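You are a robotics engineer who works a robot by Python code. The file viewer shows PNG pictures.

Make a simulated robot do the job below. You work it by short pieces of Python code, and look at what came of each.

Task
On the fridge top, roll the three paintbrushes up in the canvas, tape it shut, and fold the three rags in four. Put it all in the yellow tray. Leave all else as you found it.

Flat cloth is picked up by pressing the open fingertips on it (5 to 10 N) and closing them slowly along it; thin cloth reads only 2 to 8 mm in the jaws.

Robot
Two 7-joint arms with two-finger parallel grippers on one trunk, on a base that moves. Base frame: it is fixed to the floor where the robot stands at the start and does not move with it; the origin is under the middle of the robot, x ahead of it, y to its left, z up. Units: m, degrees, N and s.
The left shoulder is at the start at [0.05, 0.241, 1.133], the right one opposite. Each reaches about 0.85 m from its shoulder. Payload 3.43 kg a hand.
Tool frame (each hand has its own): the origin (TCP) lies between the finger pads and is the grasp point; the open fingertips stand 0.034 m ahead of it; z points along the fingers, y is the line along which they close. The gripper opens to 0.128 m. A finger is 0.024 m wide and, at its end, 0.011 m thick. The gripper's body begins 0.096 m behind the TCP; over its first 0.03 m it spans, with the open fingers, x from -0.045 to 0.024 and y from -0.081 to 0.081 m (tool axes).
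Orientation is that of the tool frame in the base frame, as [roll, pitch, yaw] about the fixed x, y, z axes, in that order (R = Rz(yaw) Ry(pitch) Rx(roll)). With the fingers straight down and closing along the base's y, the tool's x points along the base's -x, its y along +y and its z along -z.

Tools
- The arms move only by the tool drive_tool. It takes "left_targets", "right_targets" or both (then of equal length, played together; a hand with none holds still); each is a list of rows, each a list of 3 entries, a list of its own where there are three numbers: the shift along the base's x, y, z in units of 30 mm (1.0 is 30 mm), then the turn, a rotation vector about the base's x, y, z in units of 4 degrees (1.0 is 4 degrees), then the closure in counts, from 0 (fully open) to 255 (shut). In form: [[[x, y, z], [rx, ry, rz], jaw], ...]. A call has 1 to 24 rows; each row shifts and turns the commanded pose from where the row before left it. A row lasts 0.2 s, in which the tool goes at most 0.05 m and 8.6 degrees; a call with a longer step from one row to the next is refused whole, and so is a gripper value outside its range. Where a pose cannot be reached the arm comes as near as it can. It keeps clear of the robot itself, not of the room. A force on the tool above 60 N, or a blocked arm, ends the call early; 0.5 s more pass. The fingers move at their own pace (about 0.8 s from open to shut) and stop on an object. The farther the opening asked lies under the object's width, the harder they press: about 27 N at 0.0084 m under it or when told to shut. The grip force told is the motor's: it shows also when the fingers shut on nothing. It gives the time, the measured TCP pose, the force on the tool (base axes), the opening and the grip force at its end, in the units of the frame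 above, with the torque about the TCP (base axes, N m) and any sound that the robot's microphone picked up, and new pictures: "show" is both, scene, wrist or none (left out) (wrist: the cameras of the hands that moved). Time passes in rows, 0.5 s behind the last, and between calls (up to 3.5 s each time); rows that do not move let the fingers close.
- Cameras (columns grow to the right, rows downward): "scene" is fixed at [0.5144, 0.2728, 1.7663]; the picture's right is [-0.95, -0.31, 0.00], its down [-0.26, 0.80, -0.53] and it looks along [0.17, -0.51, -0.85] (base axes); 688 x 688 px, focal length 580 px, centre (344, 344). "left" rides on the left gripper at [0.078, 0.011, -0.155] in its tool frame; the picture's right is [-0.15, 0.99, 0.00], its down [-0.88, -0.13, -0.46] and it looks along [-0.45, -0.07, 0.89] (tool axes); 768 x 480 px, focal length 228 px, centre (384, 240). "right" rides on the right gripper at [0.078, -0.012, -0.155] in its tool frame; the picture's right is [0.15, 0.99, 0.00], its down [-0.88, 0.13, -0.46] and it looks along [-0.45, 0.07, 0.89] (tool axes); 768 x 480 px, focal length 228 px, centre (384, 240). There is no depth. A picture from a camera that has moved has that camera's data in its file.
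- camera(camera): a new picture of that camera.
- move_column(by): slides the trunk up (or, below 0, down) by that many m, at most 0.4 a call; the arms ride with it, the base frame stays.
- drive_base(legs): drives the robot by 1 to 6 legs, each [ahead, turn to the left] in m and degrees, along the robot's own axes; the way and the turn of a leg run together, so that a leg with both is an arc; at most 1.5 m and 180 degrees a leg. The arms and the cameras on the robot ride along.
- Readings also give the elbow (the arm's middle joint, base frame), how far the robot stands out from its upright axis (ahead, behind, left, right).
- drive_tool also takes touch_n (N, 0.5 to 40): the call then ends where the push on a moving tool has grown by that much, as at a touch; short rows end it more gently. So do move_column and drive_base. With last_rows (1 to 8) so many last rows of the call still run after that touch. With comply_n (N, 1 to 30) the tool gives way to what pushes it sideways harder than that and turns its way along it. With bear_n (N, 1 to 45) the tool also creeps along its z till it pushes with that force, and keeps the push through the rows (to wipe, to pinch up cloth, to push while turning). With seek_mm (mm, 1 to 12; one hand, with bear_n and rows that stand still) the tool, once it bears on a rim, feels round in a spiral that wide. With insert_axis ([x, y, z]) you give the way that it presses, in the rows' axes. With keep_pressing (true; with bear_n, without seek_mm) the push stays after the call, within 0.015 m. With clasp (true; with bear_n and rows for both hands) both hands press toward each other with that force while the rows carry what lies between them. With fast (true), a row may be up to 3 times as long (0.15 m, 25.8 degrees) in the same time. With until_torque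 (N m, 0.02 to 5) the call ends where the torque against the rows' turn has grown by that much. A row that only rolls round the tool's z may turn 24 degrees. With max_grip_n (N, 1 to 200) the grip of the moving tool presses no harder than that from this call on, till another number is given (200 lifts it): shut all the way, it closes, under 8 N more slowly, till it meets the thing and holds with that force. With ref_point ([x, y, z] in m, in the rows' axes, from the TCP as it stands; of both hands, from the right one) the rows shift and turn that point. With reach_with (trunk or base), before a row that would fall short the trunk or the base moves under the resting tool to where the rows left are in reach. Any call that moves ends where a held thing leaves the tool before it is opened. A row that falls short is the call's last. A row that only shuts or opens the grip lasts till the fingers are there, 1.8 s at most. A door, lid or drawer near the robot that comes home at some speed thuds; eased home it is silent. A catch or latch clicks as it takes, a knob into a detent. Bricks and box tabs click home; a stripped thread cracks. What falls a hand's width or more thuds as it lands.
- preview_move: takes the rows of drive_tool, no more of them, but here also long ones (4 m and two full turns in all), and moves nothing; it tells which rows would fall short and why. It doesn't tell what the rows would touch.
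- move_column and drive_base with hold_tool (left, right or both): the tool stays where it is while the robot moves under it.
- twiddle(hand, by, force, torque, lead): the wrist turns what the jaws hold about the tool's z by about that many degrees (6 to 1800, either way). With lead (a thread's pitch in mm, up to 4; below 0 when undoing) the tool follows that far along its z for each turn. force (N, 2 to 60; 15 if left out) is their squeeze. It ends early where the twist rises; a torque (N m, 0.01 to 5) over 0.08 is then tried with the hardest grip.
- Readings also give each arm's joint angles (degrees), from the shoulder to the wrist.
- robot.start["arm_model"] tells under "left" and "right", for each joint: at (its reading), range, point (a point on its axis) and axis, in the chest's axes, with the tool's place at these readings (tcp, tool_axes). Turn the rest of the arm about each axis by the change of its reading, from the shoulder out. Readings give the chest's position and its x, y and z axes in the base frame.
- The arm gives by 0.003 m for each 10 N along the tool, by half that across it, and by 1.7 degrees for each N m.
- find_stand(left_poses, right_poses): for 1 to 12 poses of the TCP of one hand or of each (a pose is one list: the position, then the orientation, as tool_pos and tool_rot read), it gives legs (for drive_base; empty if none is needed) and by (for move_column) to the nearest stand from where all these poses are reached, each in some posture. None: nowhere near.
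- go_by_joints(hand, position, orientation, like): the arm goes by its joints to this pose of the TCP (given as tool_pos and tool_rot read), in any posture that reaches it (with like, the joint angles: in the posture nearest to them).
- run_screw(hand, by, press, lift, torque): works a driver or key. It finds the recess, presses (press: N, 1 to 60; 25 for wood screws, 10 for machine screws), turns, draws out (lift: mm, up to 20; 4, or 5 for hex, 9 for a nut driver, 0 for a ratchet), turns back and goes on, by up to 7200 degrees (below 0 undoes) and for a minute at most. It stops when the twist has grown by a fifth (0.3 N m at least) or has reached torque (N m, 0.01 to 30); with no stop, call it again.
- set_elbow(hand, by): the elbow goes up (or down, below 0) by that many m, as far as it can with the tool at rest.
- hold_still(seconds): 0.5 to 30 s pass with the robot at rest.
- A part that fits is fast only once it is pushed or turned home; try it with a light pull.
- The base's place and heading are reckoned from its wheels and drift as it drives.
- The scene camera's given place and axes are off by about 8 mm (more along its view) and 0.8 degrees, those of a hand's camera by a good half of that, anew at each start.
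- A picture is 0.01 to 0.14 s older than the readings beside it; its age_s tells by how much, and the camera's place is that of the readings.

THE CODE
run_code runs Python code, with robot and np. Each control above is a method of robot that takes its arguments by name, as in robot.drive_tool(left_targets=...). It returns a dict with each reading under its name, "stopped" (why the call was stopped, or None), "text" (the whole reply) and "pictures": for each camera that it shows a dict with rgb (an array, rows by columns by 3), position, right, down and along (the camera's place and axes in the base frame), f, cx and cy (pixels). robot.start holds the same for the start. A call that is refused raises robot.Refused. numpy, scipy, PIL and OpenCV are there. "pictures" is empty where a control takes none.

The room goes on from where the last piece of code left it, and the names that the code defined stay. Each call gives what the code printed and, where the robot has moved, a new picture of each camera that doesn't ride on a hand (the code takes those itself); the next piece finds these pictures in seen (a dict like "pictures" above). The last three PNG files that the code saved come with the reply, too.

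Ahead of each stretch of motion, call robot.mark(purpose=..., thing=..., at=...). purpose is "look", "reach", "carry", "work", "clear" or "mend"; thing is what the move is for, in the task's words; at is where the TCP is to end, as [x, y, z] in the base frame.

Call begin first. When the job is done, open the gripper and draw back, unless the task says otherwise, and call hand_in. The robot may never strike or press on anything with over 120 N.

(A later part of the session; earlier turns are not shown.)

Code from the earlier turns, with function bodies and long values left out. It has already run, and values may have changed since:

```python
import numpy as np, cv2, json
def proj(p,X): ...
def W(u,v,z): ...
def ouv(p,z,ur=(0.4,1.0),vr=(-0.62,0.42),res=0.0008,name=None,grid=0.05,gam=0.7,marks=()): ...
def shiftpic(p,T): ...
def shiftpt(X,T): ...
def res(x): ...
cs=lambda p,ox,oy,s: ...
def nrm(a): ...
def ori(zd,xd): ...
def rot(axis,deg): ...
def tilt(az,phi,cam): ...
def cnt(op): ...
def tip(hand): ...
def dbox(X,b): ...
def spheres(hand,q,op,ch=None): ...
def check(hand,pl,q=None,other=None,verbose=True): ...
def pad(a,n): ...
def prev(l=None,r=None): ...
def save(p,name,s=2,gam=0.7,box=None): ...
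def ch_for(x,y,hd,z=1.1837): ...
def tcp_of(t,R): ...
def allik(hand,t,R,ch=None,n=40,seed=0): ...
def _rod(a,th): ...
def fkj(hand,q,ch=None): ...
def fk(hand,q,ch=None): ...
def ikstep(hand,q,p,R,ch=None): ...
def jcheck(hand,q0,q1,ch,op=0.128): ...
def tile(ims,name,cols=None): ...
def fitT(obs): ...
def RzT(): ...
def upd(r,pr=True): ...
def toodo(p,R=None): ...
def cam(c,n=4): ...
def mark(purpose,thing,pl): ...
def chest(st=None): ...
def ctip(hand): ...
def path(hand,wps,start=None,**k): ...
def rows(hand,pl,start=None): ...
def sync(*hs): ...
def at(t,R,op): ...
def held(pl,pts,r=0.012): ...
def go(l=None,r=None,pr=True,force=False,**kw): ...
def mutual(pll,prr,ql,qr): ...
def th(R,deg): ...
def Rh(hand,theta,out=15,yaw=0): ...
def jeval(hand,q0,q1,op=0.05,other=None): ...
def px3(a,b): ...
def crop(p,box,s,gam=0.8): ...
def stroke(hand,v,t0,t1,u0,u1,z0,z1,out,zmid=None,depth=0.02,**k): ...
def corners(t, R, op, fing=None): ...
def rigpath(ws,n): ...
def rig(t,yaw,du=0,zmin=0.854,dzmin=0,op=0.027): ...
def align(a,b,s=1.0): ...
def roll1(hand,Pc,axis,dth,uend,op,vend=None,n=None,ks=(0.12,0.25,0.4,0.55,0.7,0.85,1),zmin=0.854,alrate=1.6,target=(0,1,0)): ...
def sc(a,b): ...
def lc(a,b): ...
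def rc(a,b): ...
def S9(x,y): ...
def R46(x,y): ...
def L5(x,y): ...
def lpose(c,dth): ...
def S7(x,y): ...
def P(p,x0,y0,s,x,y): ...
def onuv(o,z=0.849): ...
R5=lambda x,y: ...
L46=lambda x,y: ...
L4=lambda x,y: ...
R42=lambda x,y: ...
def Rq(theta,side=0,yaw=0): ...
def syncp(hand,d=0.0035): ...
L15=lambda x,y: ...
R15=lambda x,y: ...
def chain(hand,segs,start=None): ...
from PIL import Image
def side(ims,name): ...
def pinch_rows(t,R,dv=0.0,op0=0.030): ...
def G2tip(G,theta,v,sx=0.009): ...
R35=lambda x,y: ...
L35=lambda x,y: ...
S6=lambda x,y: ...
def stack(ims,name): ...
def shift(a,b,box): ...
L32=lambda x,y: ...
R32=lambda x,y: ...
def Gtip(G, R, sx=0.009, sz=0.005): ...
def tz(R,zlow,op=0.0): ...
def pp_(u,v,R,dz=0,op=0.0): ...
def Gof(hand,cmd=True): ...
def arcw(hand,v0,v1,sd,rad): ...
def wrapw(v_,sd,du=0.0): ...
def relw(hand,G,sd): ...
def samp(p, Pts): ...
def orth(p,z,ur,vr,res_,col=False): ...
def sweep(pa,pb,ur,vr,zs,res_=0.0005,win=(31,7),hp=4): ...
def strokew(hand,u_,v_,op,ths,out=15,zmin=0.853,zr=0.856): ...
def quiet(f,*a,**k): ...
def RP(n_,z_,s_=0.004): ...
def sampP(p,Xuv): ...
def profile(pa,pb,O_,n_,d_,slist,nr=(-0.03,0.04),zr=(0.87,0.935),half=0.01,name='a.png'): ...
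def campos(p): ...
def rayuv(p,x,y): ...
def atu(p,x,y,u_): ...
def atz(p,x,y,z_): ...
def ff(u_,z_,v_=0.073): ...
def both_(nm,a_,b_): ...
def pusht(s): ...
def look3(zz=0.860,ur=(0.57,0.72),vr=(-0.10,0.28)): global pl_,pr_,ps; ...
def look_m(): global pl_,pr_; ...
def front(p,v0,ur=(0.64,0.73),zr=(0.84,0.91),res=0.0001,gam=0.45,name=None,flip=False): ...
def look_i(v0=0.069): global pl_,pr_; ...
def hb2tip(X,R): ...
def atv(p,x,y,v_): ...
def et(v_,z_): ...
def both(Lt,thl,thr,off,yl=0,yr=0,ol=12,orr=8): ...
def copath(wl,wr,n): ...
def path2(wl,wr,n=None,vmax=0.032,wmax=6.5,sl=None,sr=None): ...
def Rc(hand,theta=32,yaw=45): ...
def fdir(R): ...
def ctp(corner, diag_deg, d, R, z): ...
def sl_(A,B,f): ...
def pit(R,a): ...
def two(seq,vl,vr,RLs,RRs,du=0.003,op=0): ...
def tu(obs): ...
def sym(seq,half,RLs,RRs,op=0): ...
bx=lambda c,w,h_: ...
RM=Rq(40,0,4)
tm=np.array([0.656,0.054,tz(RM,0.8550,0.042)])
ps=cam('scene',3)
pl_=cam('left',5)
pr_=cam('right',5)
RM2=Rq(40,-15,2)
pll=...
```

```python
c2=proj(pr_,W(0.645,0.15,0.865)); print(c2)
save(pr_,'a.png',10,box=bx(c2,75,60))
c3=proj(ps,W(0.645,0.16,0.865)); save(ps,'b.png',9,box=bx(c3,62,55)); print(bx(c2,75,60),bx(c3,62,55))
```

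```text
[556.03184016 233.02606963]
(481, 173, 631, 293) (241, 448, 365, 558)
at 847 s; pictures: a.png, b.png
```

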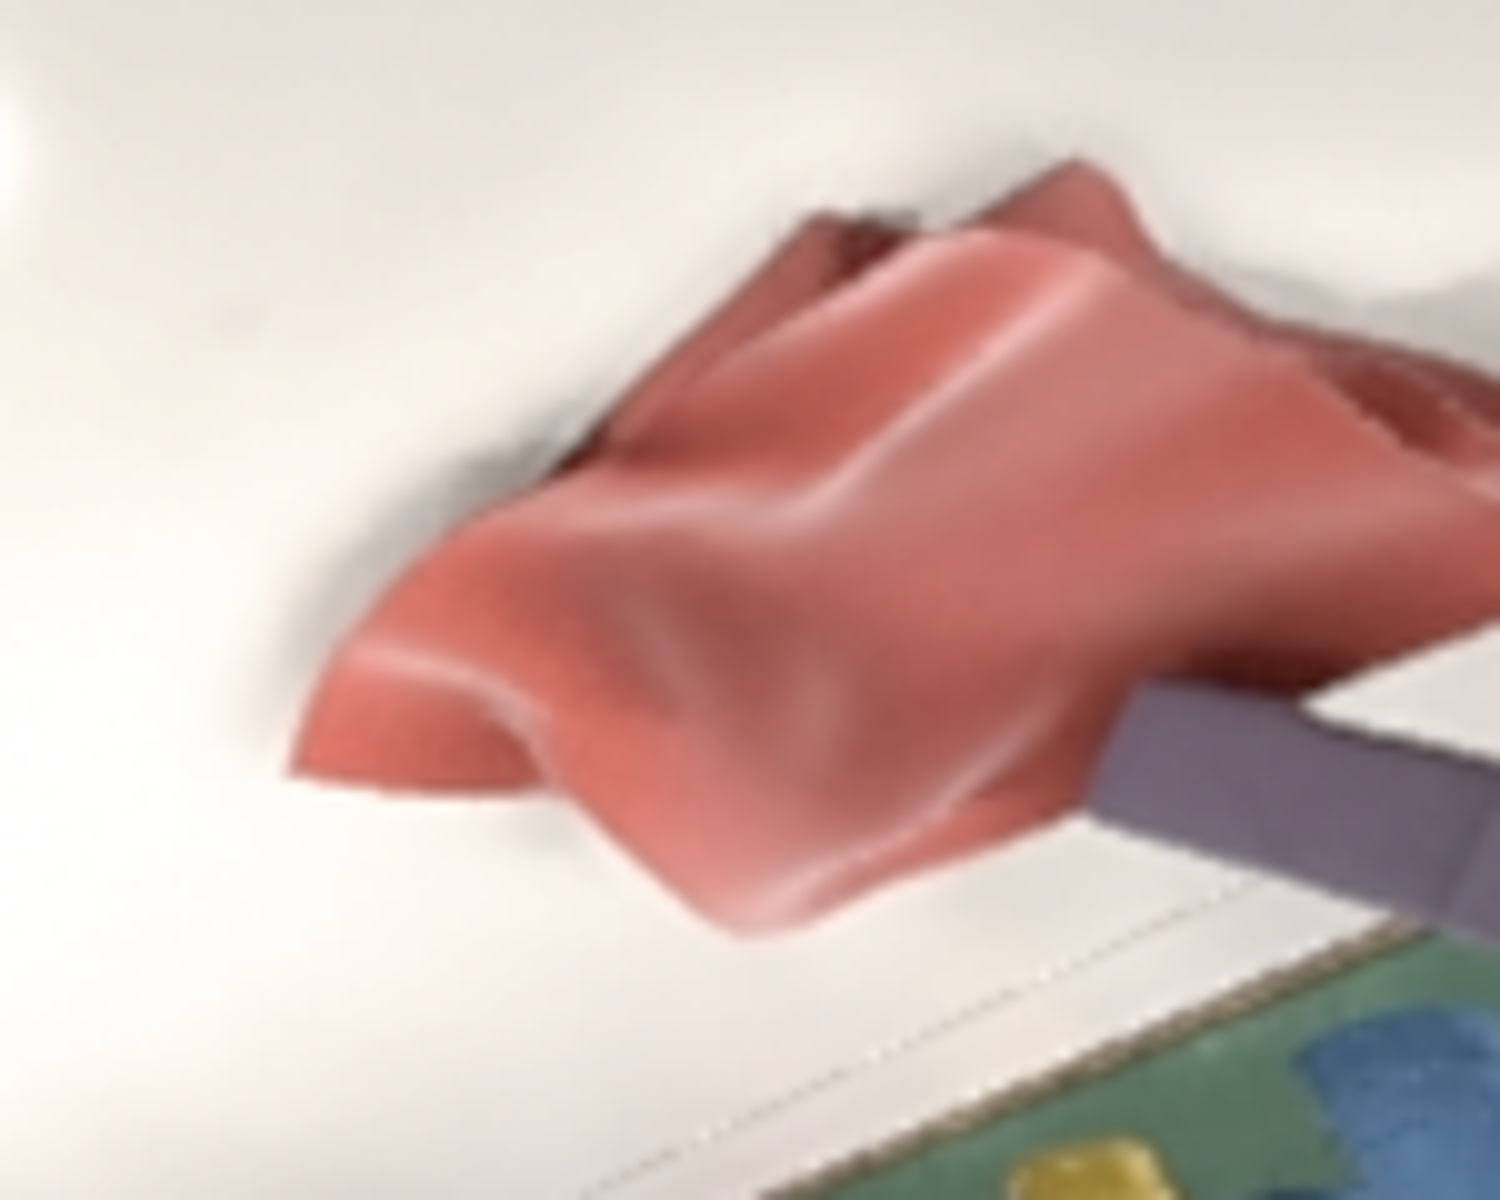

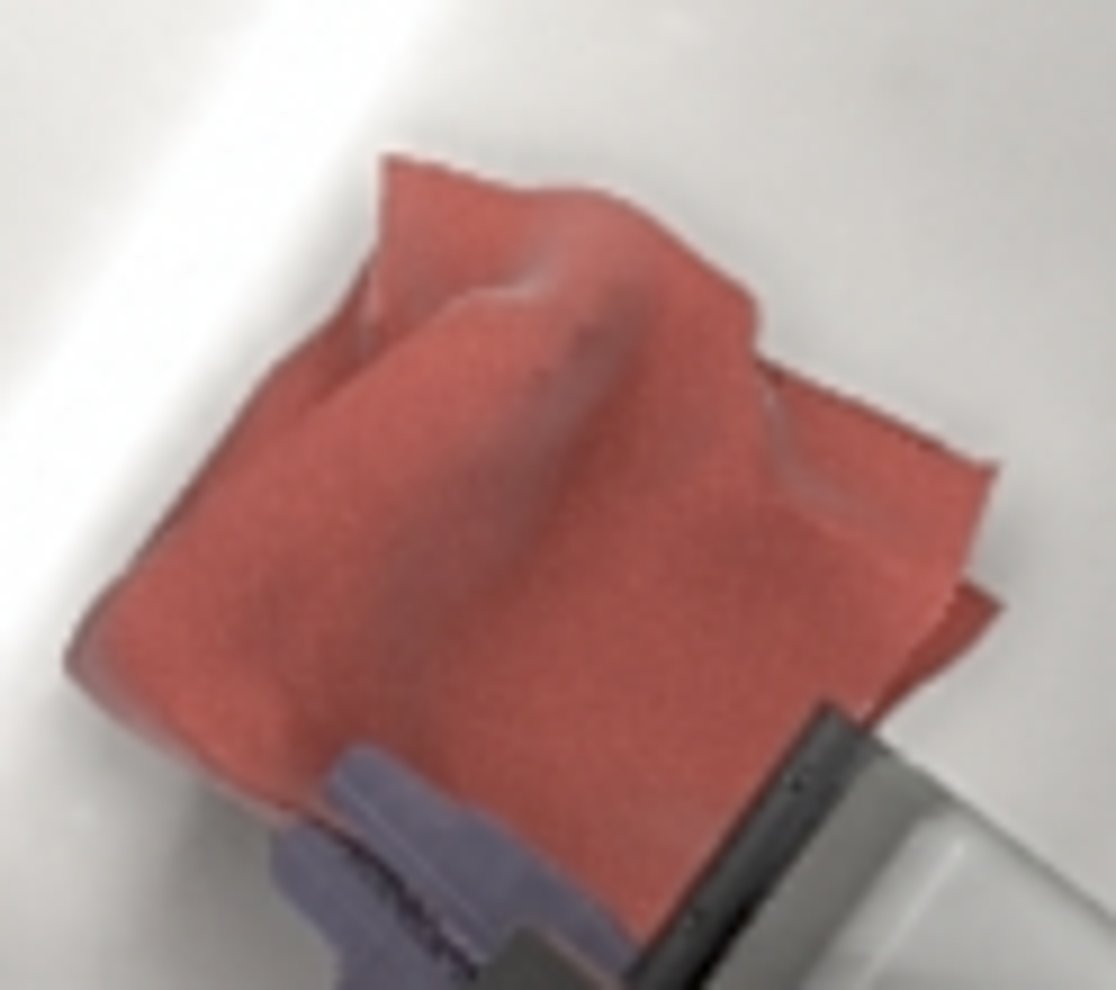

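```python
pll=path('left',[(np.array([0.647,0.203,0.915]),sl_(RM2,RM,0.4),0),(np.array([0.65,0.19,1.01]),RM,0),(np.array([0.665,0.22,1.22]),Rq(45,0,2),0),(np.array([0.70,0.255,1.34]),Rq(50,0,0),0),(np.array([0.775,0.28,1.376]),Rq(54,0,0),0),(np.array([0.872,0.29,1.372]),Rq(57,0,0),0),(np.array([0.897,0.29,1.338]),Rq(54,0,0),0)],vmax=0.033)
ql=check('left',pll)
mark('carry','red rag',pll)
r=go(l=pll)
ps=cam('scene',3); pl_=cam('left',4)
save(pl_,'a.png',4,box=(230,20,530,280))
```

```text
left 24 rows err 0.0001 q_end [113, 17, -75, 36, 70, -69, 16] elb [0.43 0.35 1.35] wrist [0.68 0.29 1.5 ]
   near: {}
left tip [0.8945 0.2897 1.3363] z [ 0.8  -0.01 -0.59] x [-0.59  0.   -0.8 ] open 0.0032 g 26.3 F [-1.5  0.9 -0.3] elb [0.43 0.35 1.34] q [112, 17, -74, 37, 70, -69, 16]
right tip [ 0.6091 -0.1346  0.9596] z [ 0.43  0.08 -0.9 ] x [-0.89 -0.15 -0.44] open 0.0132 g 0.1 F [-1.6 -1.5  2.9] elb [ 0.4  -0.44  1.23] q [91, 53, -96, 125, 64, -75, 69]
t 852.5 chest [ 0.1193 -0.0015  1.2241]
  > left joints allow a turn about the tool's z of: [190.0, -160.0]
  > stops so far: 1
at 853 s; pictures: scene, a.png
```

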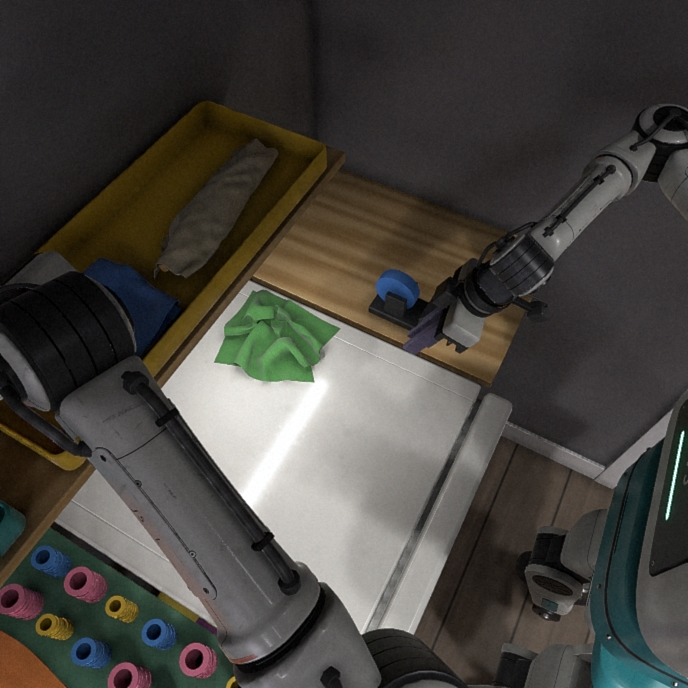

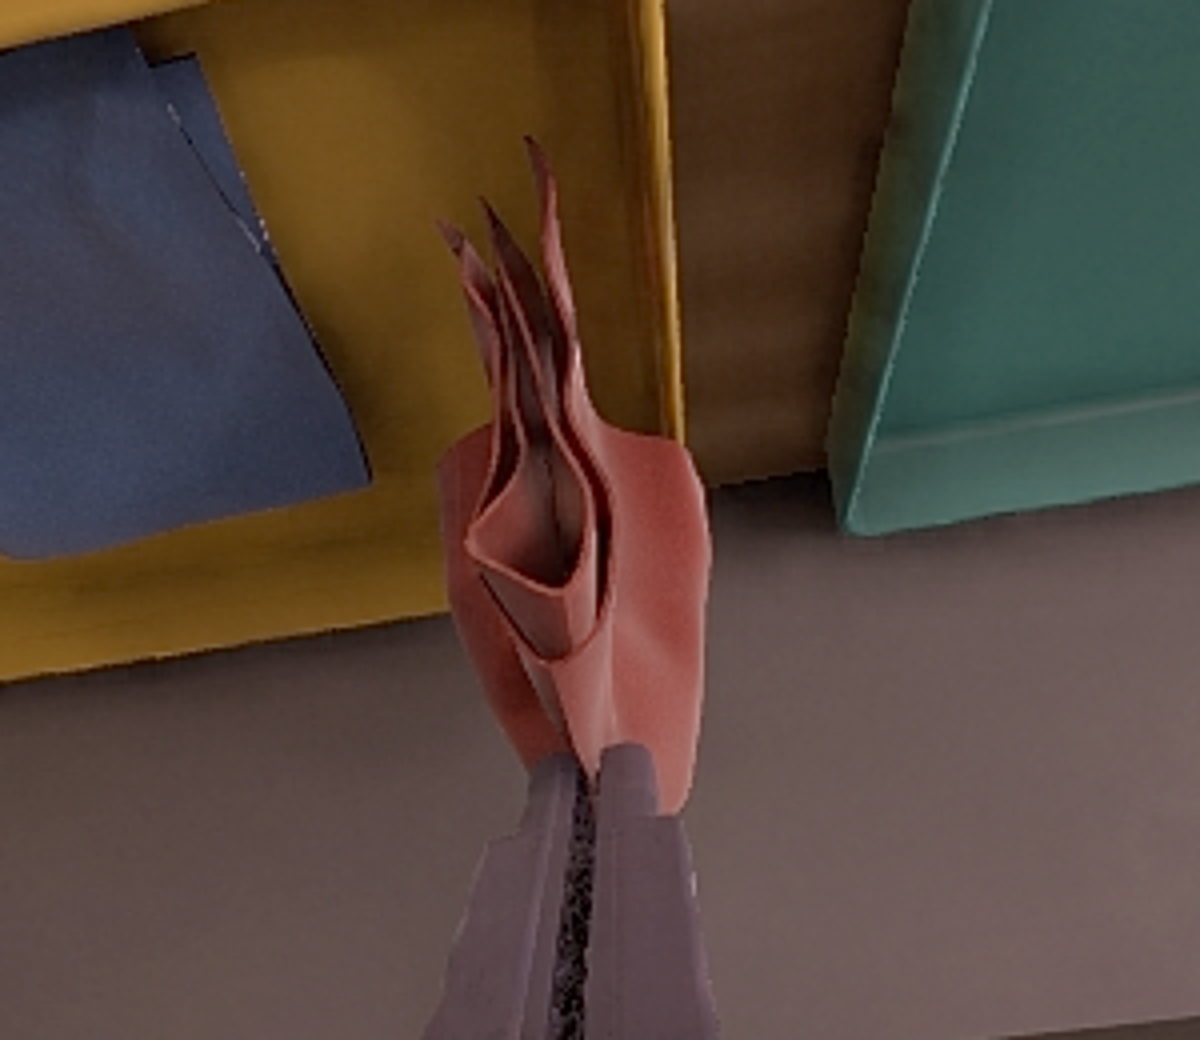

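```python
pll=path('left',[(np.array([0.898,0.284,1.316]),Rq(52),0),(np.array([0.899,0.262,1.303]),Rq(50.5),0),(np.array([0.901,0.215,1.275]),Rq(49),0)],vmax=0.014)
ql=check('left',pll)
mark('carry','red rag',pll)
r=go(l=pll)
ps=cam('scene',3); pl_=cam('left',4)
save(pl_,'a.png',4,box=(260,30,560,280)); save(ps,'b.png',6,box=(0,240,200,480))
```

```text
left 10 rows err 0.0001 q_end [109, 10, -76, 37, 68, -70, 24] elb [0.44 0.31 1.33] wrist [0.7  0.22 1.45]
   near: {}
left tip [0.8985 0.2155 1.2737] z [ 0.75 -0.   -0.66] x [-0.66  0.   -0.75] open 0.0032 g 27.0 F [-0.6  3.   0.4] elb [0.44 0.32 1.33] q [109, 10, -78, 38, 69, -70, 25]
right tip [ 0.609  -0.1344  0.9597] z [ 0.43  0.08 -0.9 ] x [-0.89 -0.15 -0.44] open 0.0132 g 0.1 F [-1.1 -2.5  2.3] elb [ 0.4  -0.44  1.23] q [91, 53, -96, 125, 64, -75, 69]
t 854.9 chest [ 0.1193 -0.0015  1.2236]
  > left joints allow a turn about the tool's z of: [190.0, -150.0]
  > stops so far: 1
at 855 s; pictures: scene, a.png, b.png
```

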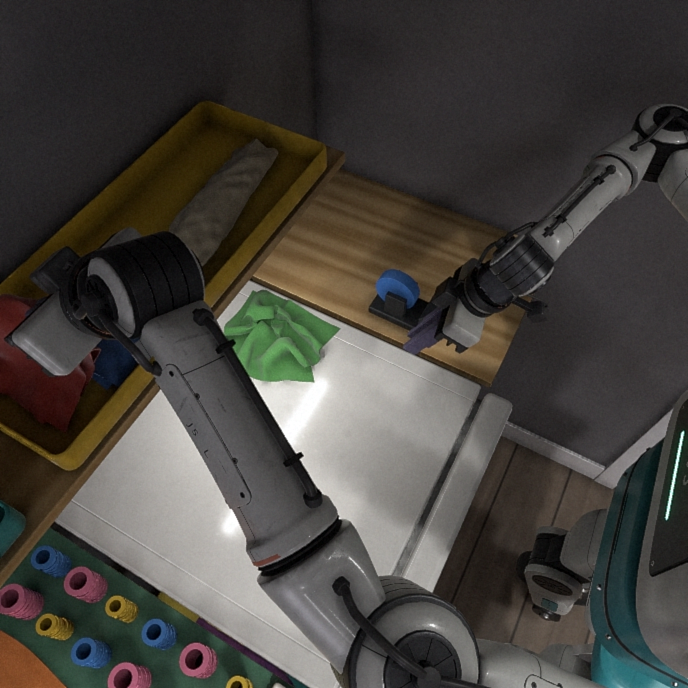

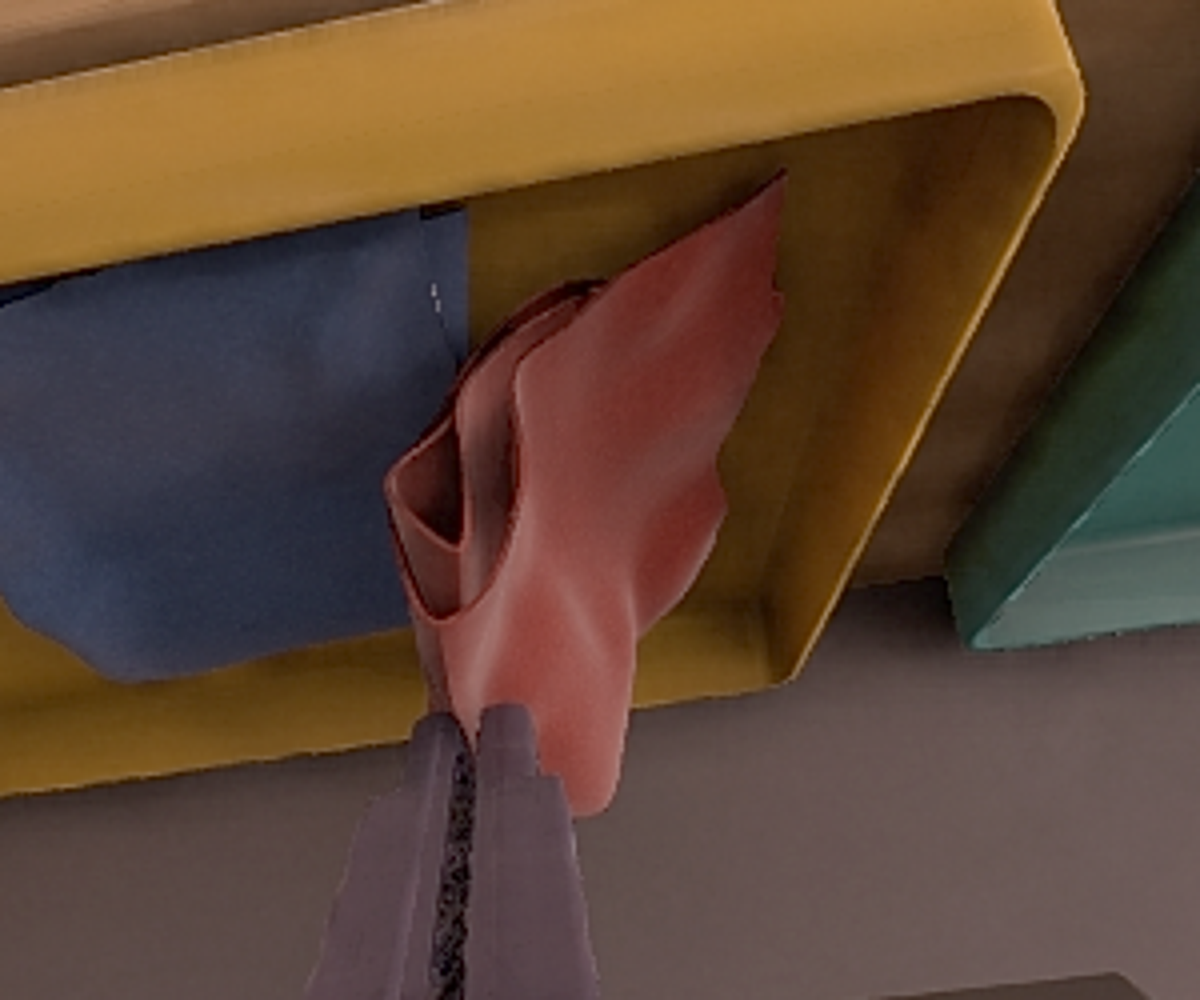

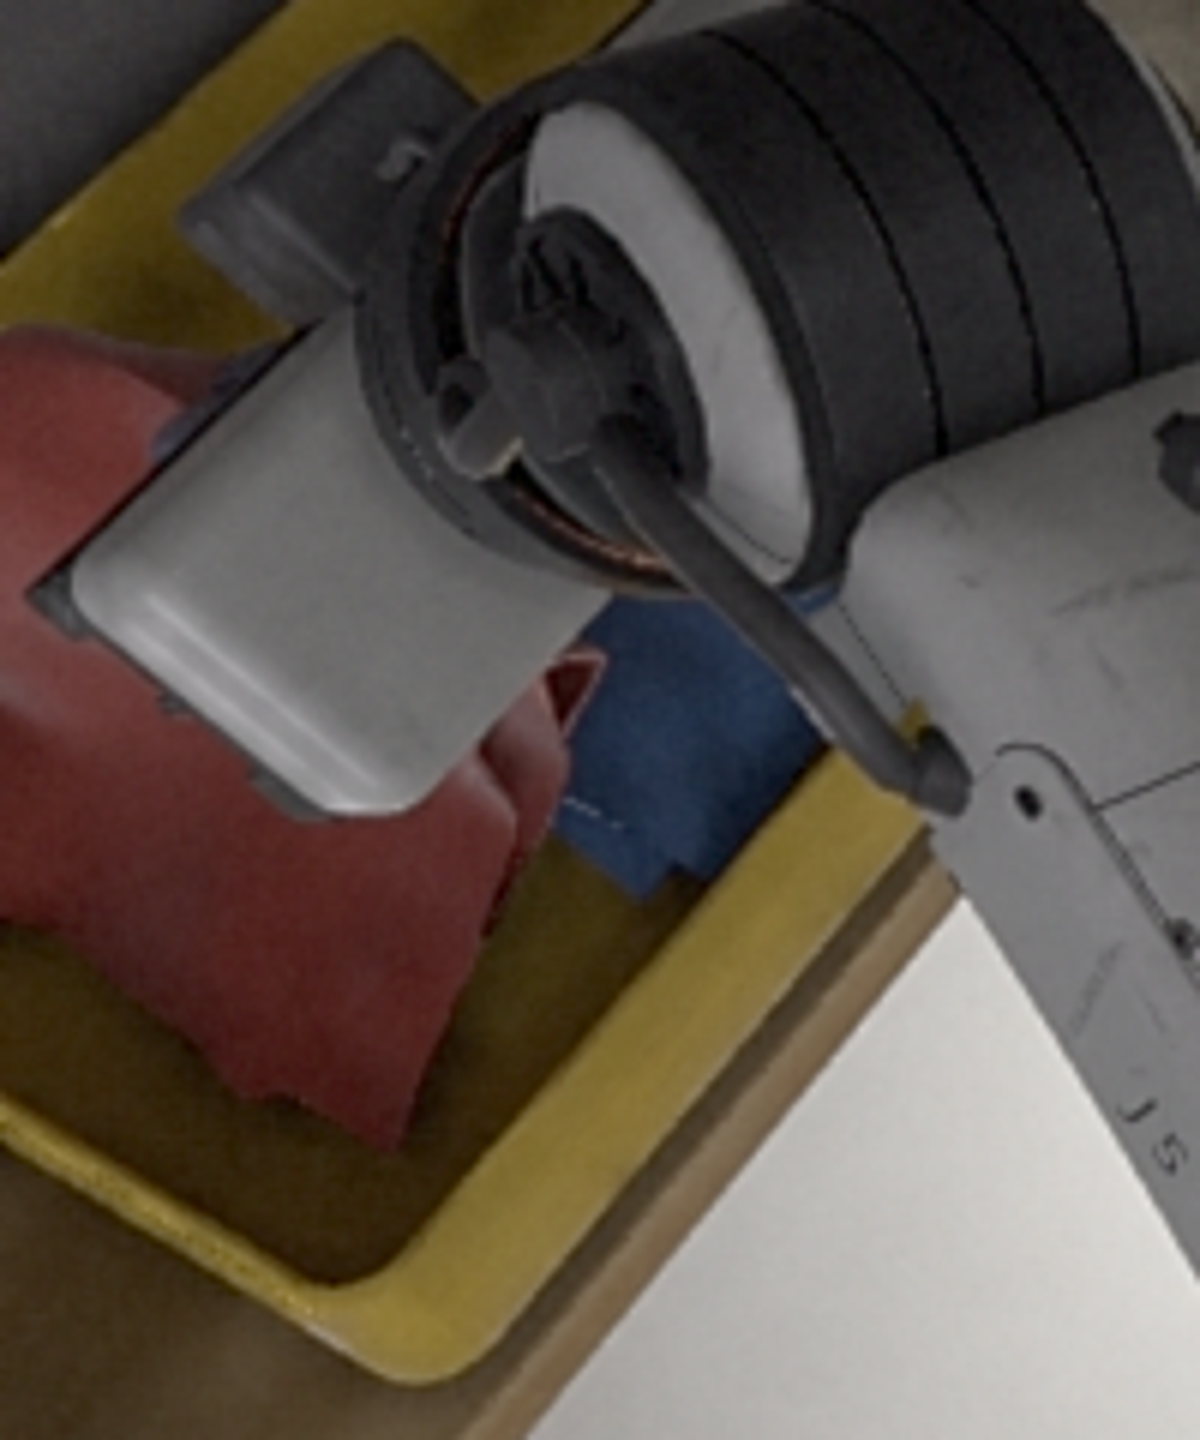

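```python
RE=Rq(48,6)
pll=path('left',[(np.array([0.902,0.187,1.247]),Rq(48.5,3),0),(np.array([0.903,0.160,1.216]),RE,0)],n=7)
ql=check('left',pll)
mark('carry','red rag',pll)
r=go(l=pll)
ps=cam('scene',5); pl_=cam('left',4)
save(pl_,'a.png',4,box=(260,80,600,300)); save(ps,'b.png',6,box=(0,240,200,480))
```

```text
left 7 rows err 0.0001 q_end [106, 2, -84, 37, 63, -70, 37] elb [0.45 0.27 1.31] wrist [0.7  0.13 1.4 ]
   near: {'traywall': (0.039, 'fing', 6)}
left tip [0.9003 0.1596 1.2144] z [ 0.73  0.1  -0.67] x [-0.68  0.   -0.74] open 0.0032 g 26.8 F [-0.7  1.4 -0.6] elb [0.45 0.28 1.31] q [105, 2, -82, 38, 62, -70, 37]
right tip [ 0.6091 -0.1346  0.9596] z [ 0.43  0.08 -0.9 ] x [-0.89 -0.15 -0.44] open 0.0132 g 0.2 F [-2.  -2.5  1.8] elb [ 0.4  -0.44  1.23] q [91, 53, -96, 125, 64, -75, 69]
t 857.0 chest [ 0.1193 -0.0016  1.2236]
  > left joints allow a turn about the tool's z of: [210.0, -140.0]
  > stops so far: 1
at 857 s; pictures: scene, a.png, b.png
```

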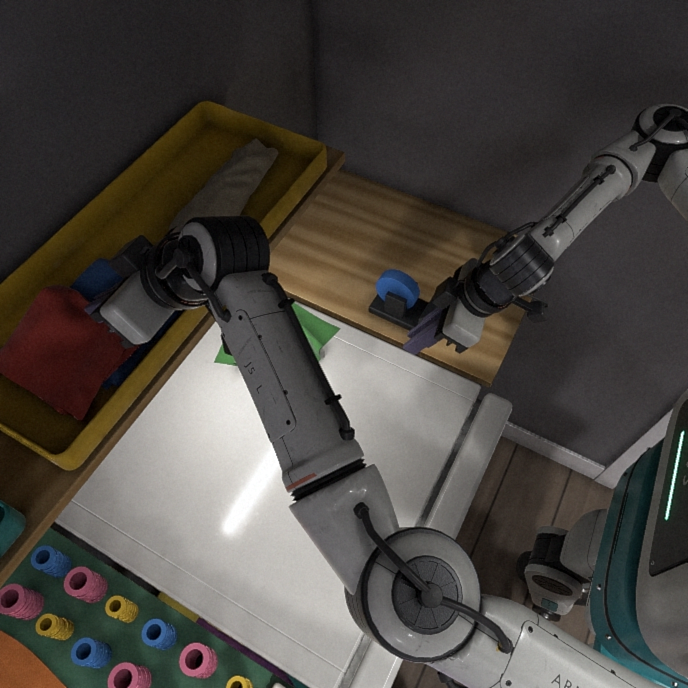

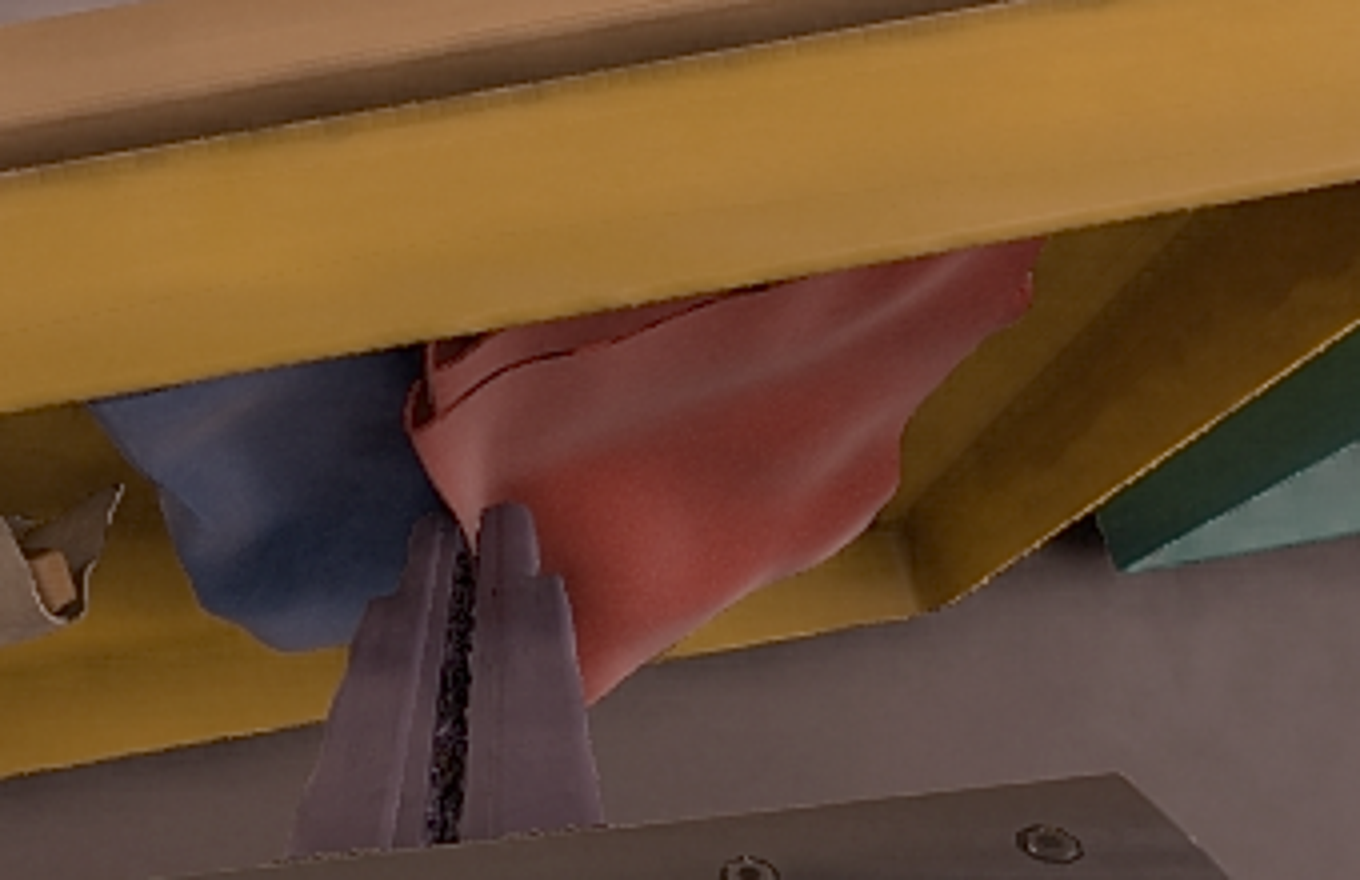

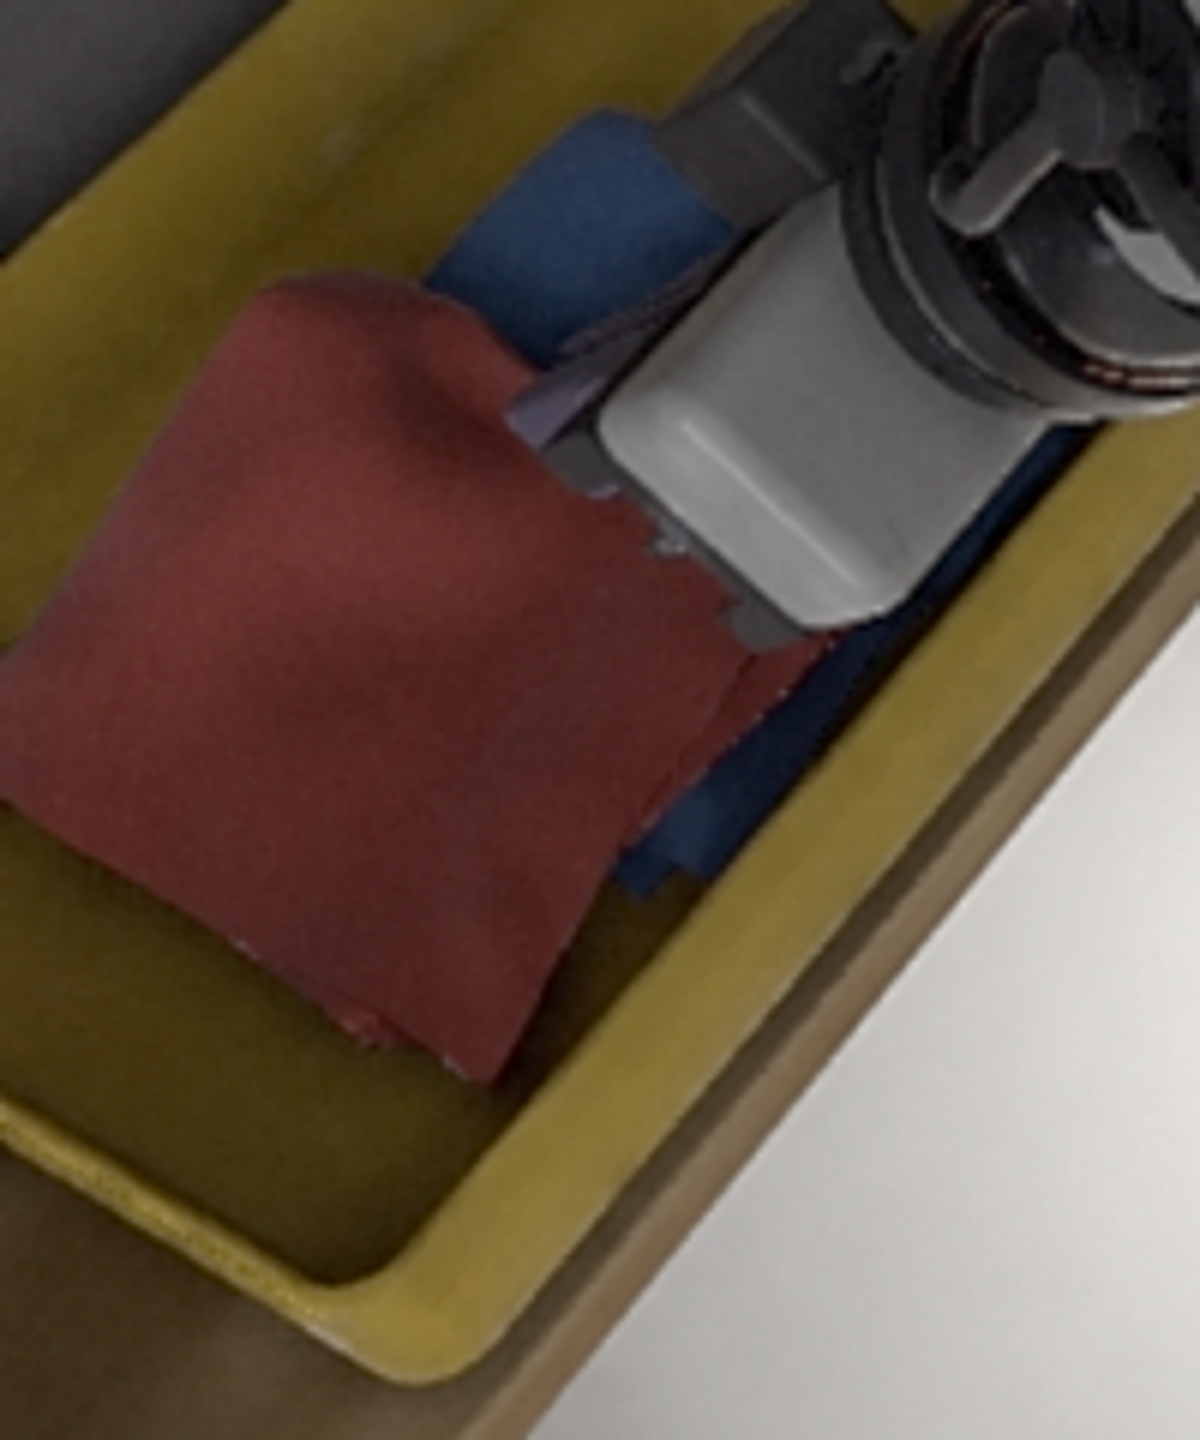

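```python
a=np.array([0.903,0.160,1.216])
pll=[at(a+[0.001,-0.002,-0.001],RE,0.012),at(a+[0.002,-0.004,0.0],RE,0.024),at(a+[0.002,-0.006,0.001],RE,0.024),at(a+[0.001,-0.010,0.004],RE,0.024)]
pll+=path('left',[(a+[-0.008,-0.02,0.025],RE,0.024),(np.array([0.845,0.125,1.29]),Rq(46,0),0.02),(np.array([0.79,0.10,1.30]),Rq(43,0),0.012)],start=(a+[0.001,-0.010,0.004],RE,0.024),vmax=0.03)
ql=check('left',pll)
mark('clear','red rag',pll)
r=go(l=pll)
ps=cam('scene',8); pl_=cam('left',5)
save(pl_,'a.png',5,box=(310,110,590,320)); save(ps,'b.png',6,box=(0,240,200,480))
```

```text
left 12 rows err 0.0001 q_end [115, 7, -76, 58, 71, -88, 46] elb [0.43 0.3  1.36] wrist [0.61 0.1  1.5 ]
   near: {'traywall': (0.038, 'fing', 0)}
left tip [0.7874 0.1003 1.2983] z [ 0.68 -0.   -0.73] x [-0.73  0.   -0.68] open 0.0122 g 0.0 F [ 0.4  1.6 -0.3] elb [0.43 0.3  1.36] q [115, 8, -76, 58, 70, -88, 46]
right tip [ 0.6091 -0.1346  0.9596] z [ 0.43  0.08 -0.9 ] x [-0.89 -0.15 -0.44] open 0.0132 g 0.0 F [-2.1 -2.   2.3] elb [ 0.4  -0.44  1.23] q [92, 53, -96, 125, 64, -75, 69]
t 859.9 chest [ 0.1193 -0.0015  1.2228]
  > left joints allow a turn about the tool's z of: [220.0, -130.0]
  > stops so far: 1
at 860 s; pictures: scene, a.png, b.png
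```

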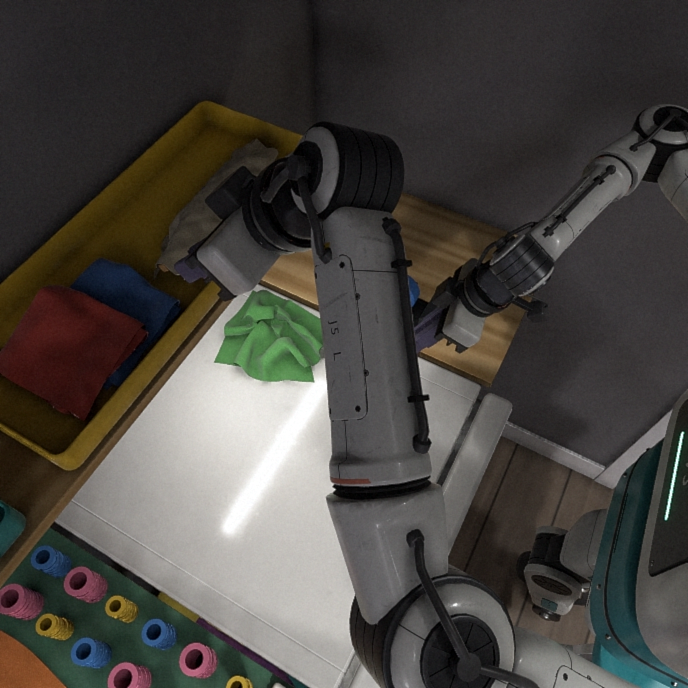

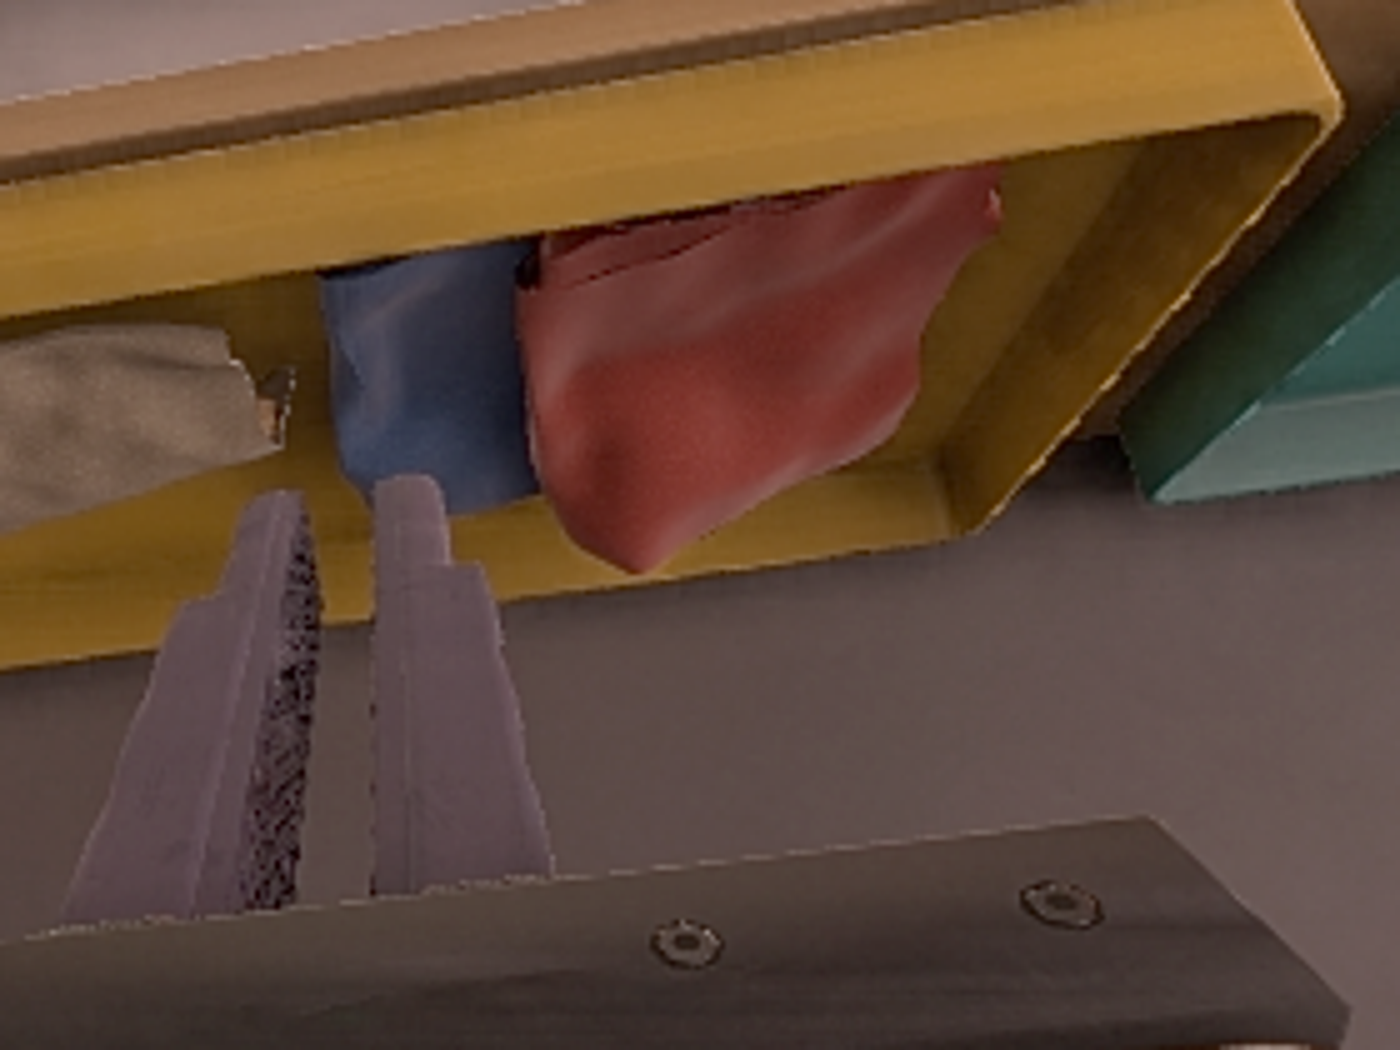

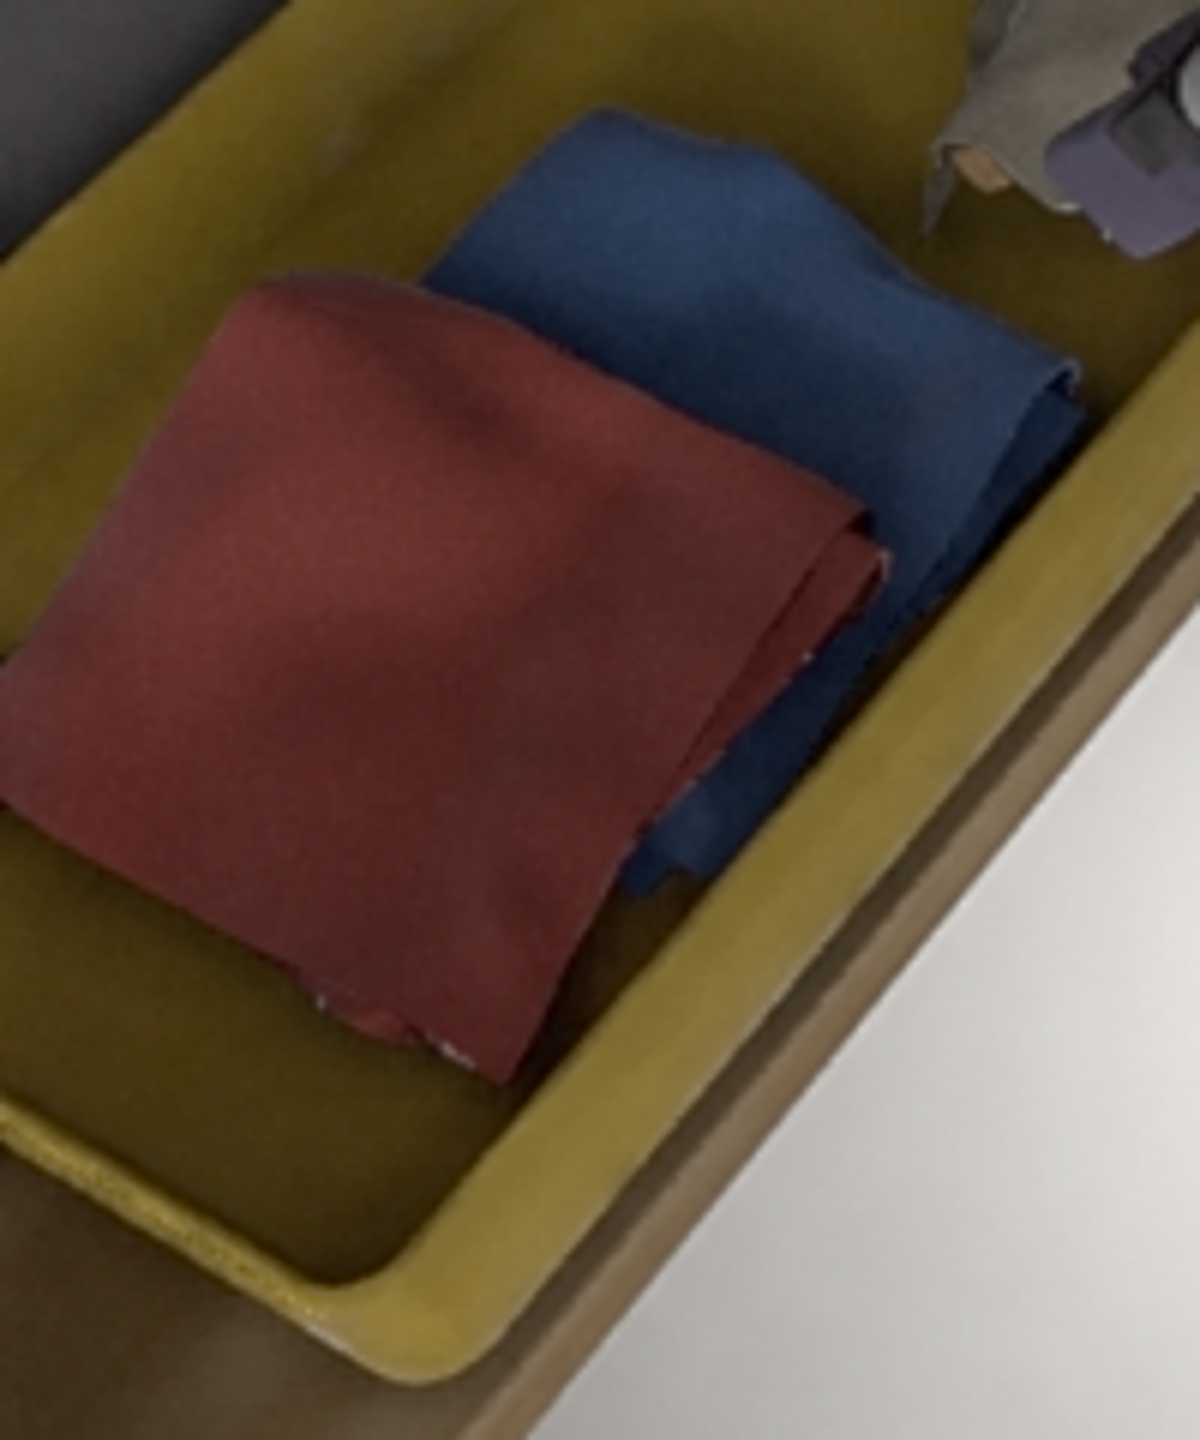

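```python
print('peak',tu([P(pl_,310,110,5,640,570),P(ps,0,240,6,262,285)]))
print('near spine outer',tu([P(pl_,310,110,5,540,288),P(ps,0,240,6,865,513)]))
print('inner corner',tu([P(pl_,310,110,5,995,205),P(ps,0,240,6,405,1040)]))
print('blue far spine',tu([P(pl_,310,110,5,372,510),P(ps,0,240,6,600,110)]))
print('blue mid spine',tu([P(pl_,310,110,5,340,460),P(ps,0,240,6,765,148)]))
im=ouv(ps,1.19,ur=(0.80,1.02),vr=(0.04,0.33),res=0.00025,grid=0.02,gam=0.5)
a_=np.array(im).astype(float); a_=np.clip((a_-40)*2.0,0,255).astype(np.uint8); Image.fromarray(a_).save('a.png')
```

```text
peak (array([0.952, 0.179, 1.244]), [0.0019, 0.0019])
near spine outer (array([0.844, 0.149, 1.208]), [0.0011, 0.0011])
inner corner (array([0.856, 0.272, 1.192]), [0.0018, 0.0018])
blue far spine (array([0.966, 0.093, 1.2  ]), [0.0007, 0.0007])
blue mid spine (array([0.926, 0.086, 1.201]), [0.0019, 0.0019])
at 860 s; pictures: a.png
```

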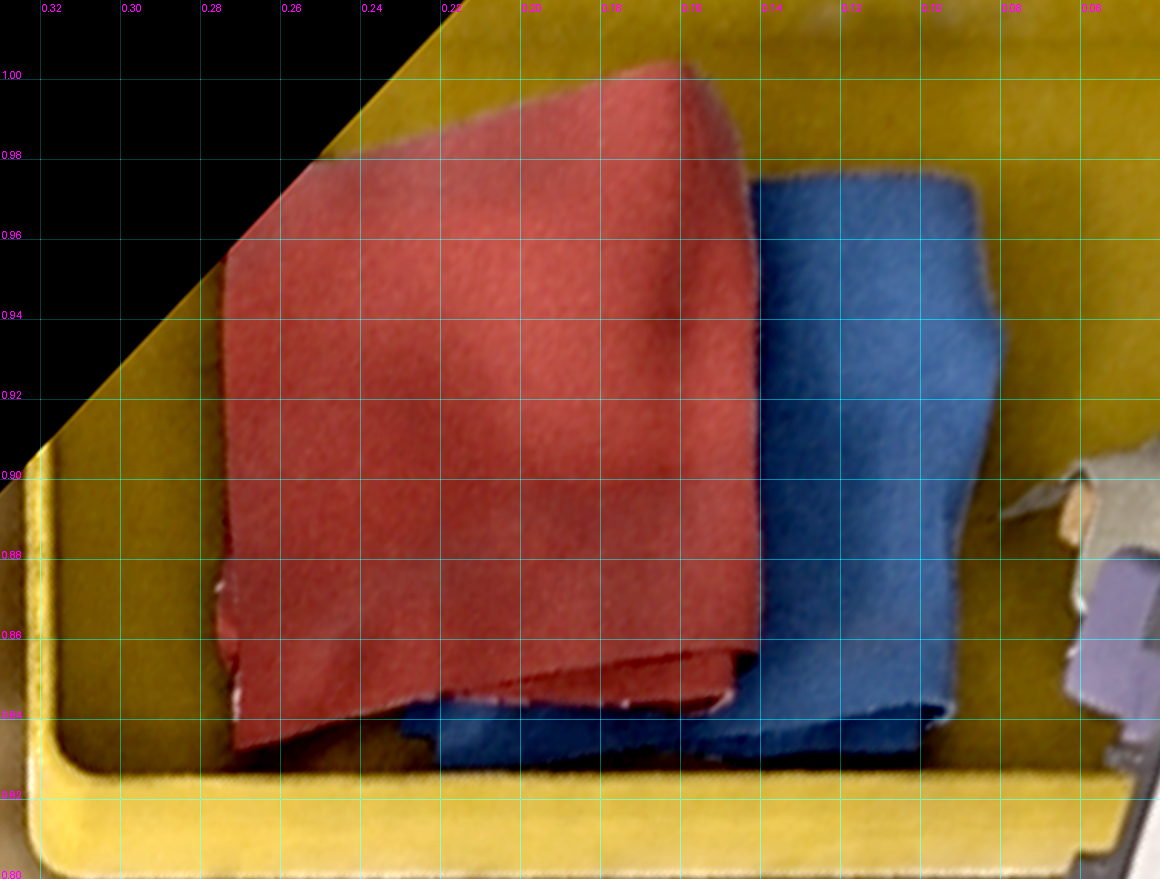

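```python
RP=Rq(58)
pll=path('left',[(np.array([0.87,0.15,1.305]),Rq(52),0.0),(np.array([0.945,0.181,1.272]),RP,0.0)],vmax=0.03)
p2=path('left',[(np.array([0.953,0.177,1.24]),RP,0),(np.array([0.955,0.168,1.212]),RP,0),(np.array([0.955,0.166,1.2015]),RP,0)],start=(np.array([0.945,0.181,1.272]),RP,0),n=9)
ql=check('left',pll+p2)
mark('work','red rag',p2)
r=go(l=pll,pr=False)
r=go(l=p2,touch_n=7)
ps=cam('scene',4); pl_=cam('left',4)
save(pl_,'a.png',4,box=(260,80,600,300)); save(ps,'b.png',6,box=(0,240,200,480))
```

```text
left 18 rows err 0.0002 q_end [99, 4, -80, 35, 57, -53, 35] elb [0.46 0.29 1.28] wrist [0.73 0.17 1.34]
   near: {'shelf': (0.044, 'fing', 17), 'traywall': (0.032, 'body', 17)}
left tip [0.9525 0.1655 1.2017] z [ 0.85  0.   -0.53] x [-0.53  0.   -0.85] open 0.0 g 20.1 F [-1.9  2.6  2.9] elb [0.46 0.29 1.28] q [100, 5, -82, 36, 58, -53, 36]
right tip [ 0.6089 -0.1345  0.9598] z [ 0.43  0.08 -0.9 ] x [-0.89 -0.15 -0.44] open 0.0132 g 0.2 F [-1.5 -2.2  1.9] elb [ 0.4  -0.44  1.23] q [91, 53, -96, 125, 64, -75, 69]
t 865.9 chest [ 0.1189 -0.0015  1.2239]
  > left joints allow a turn about the tool's z of: [210.0, -140.0]
  > stops so far: 1
at 866 s; pictures: scene, a.png, b.png
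```

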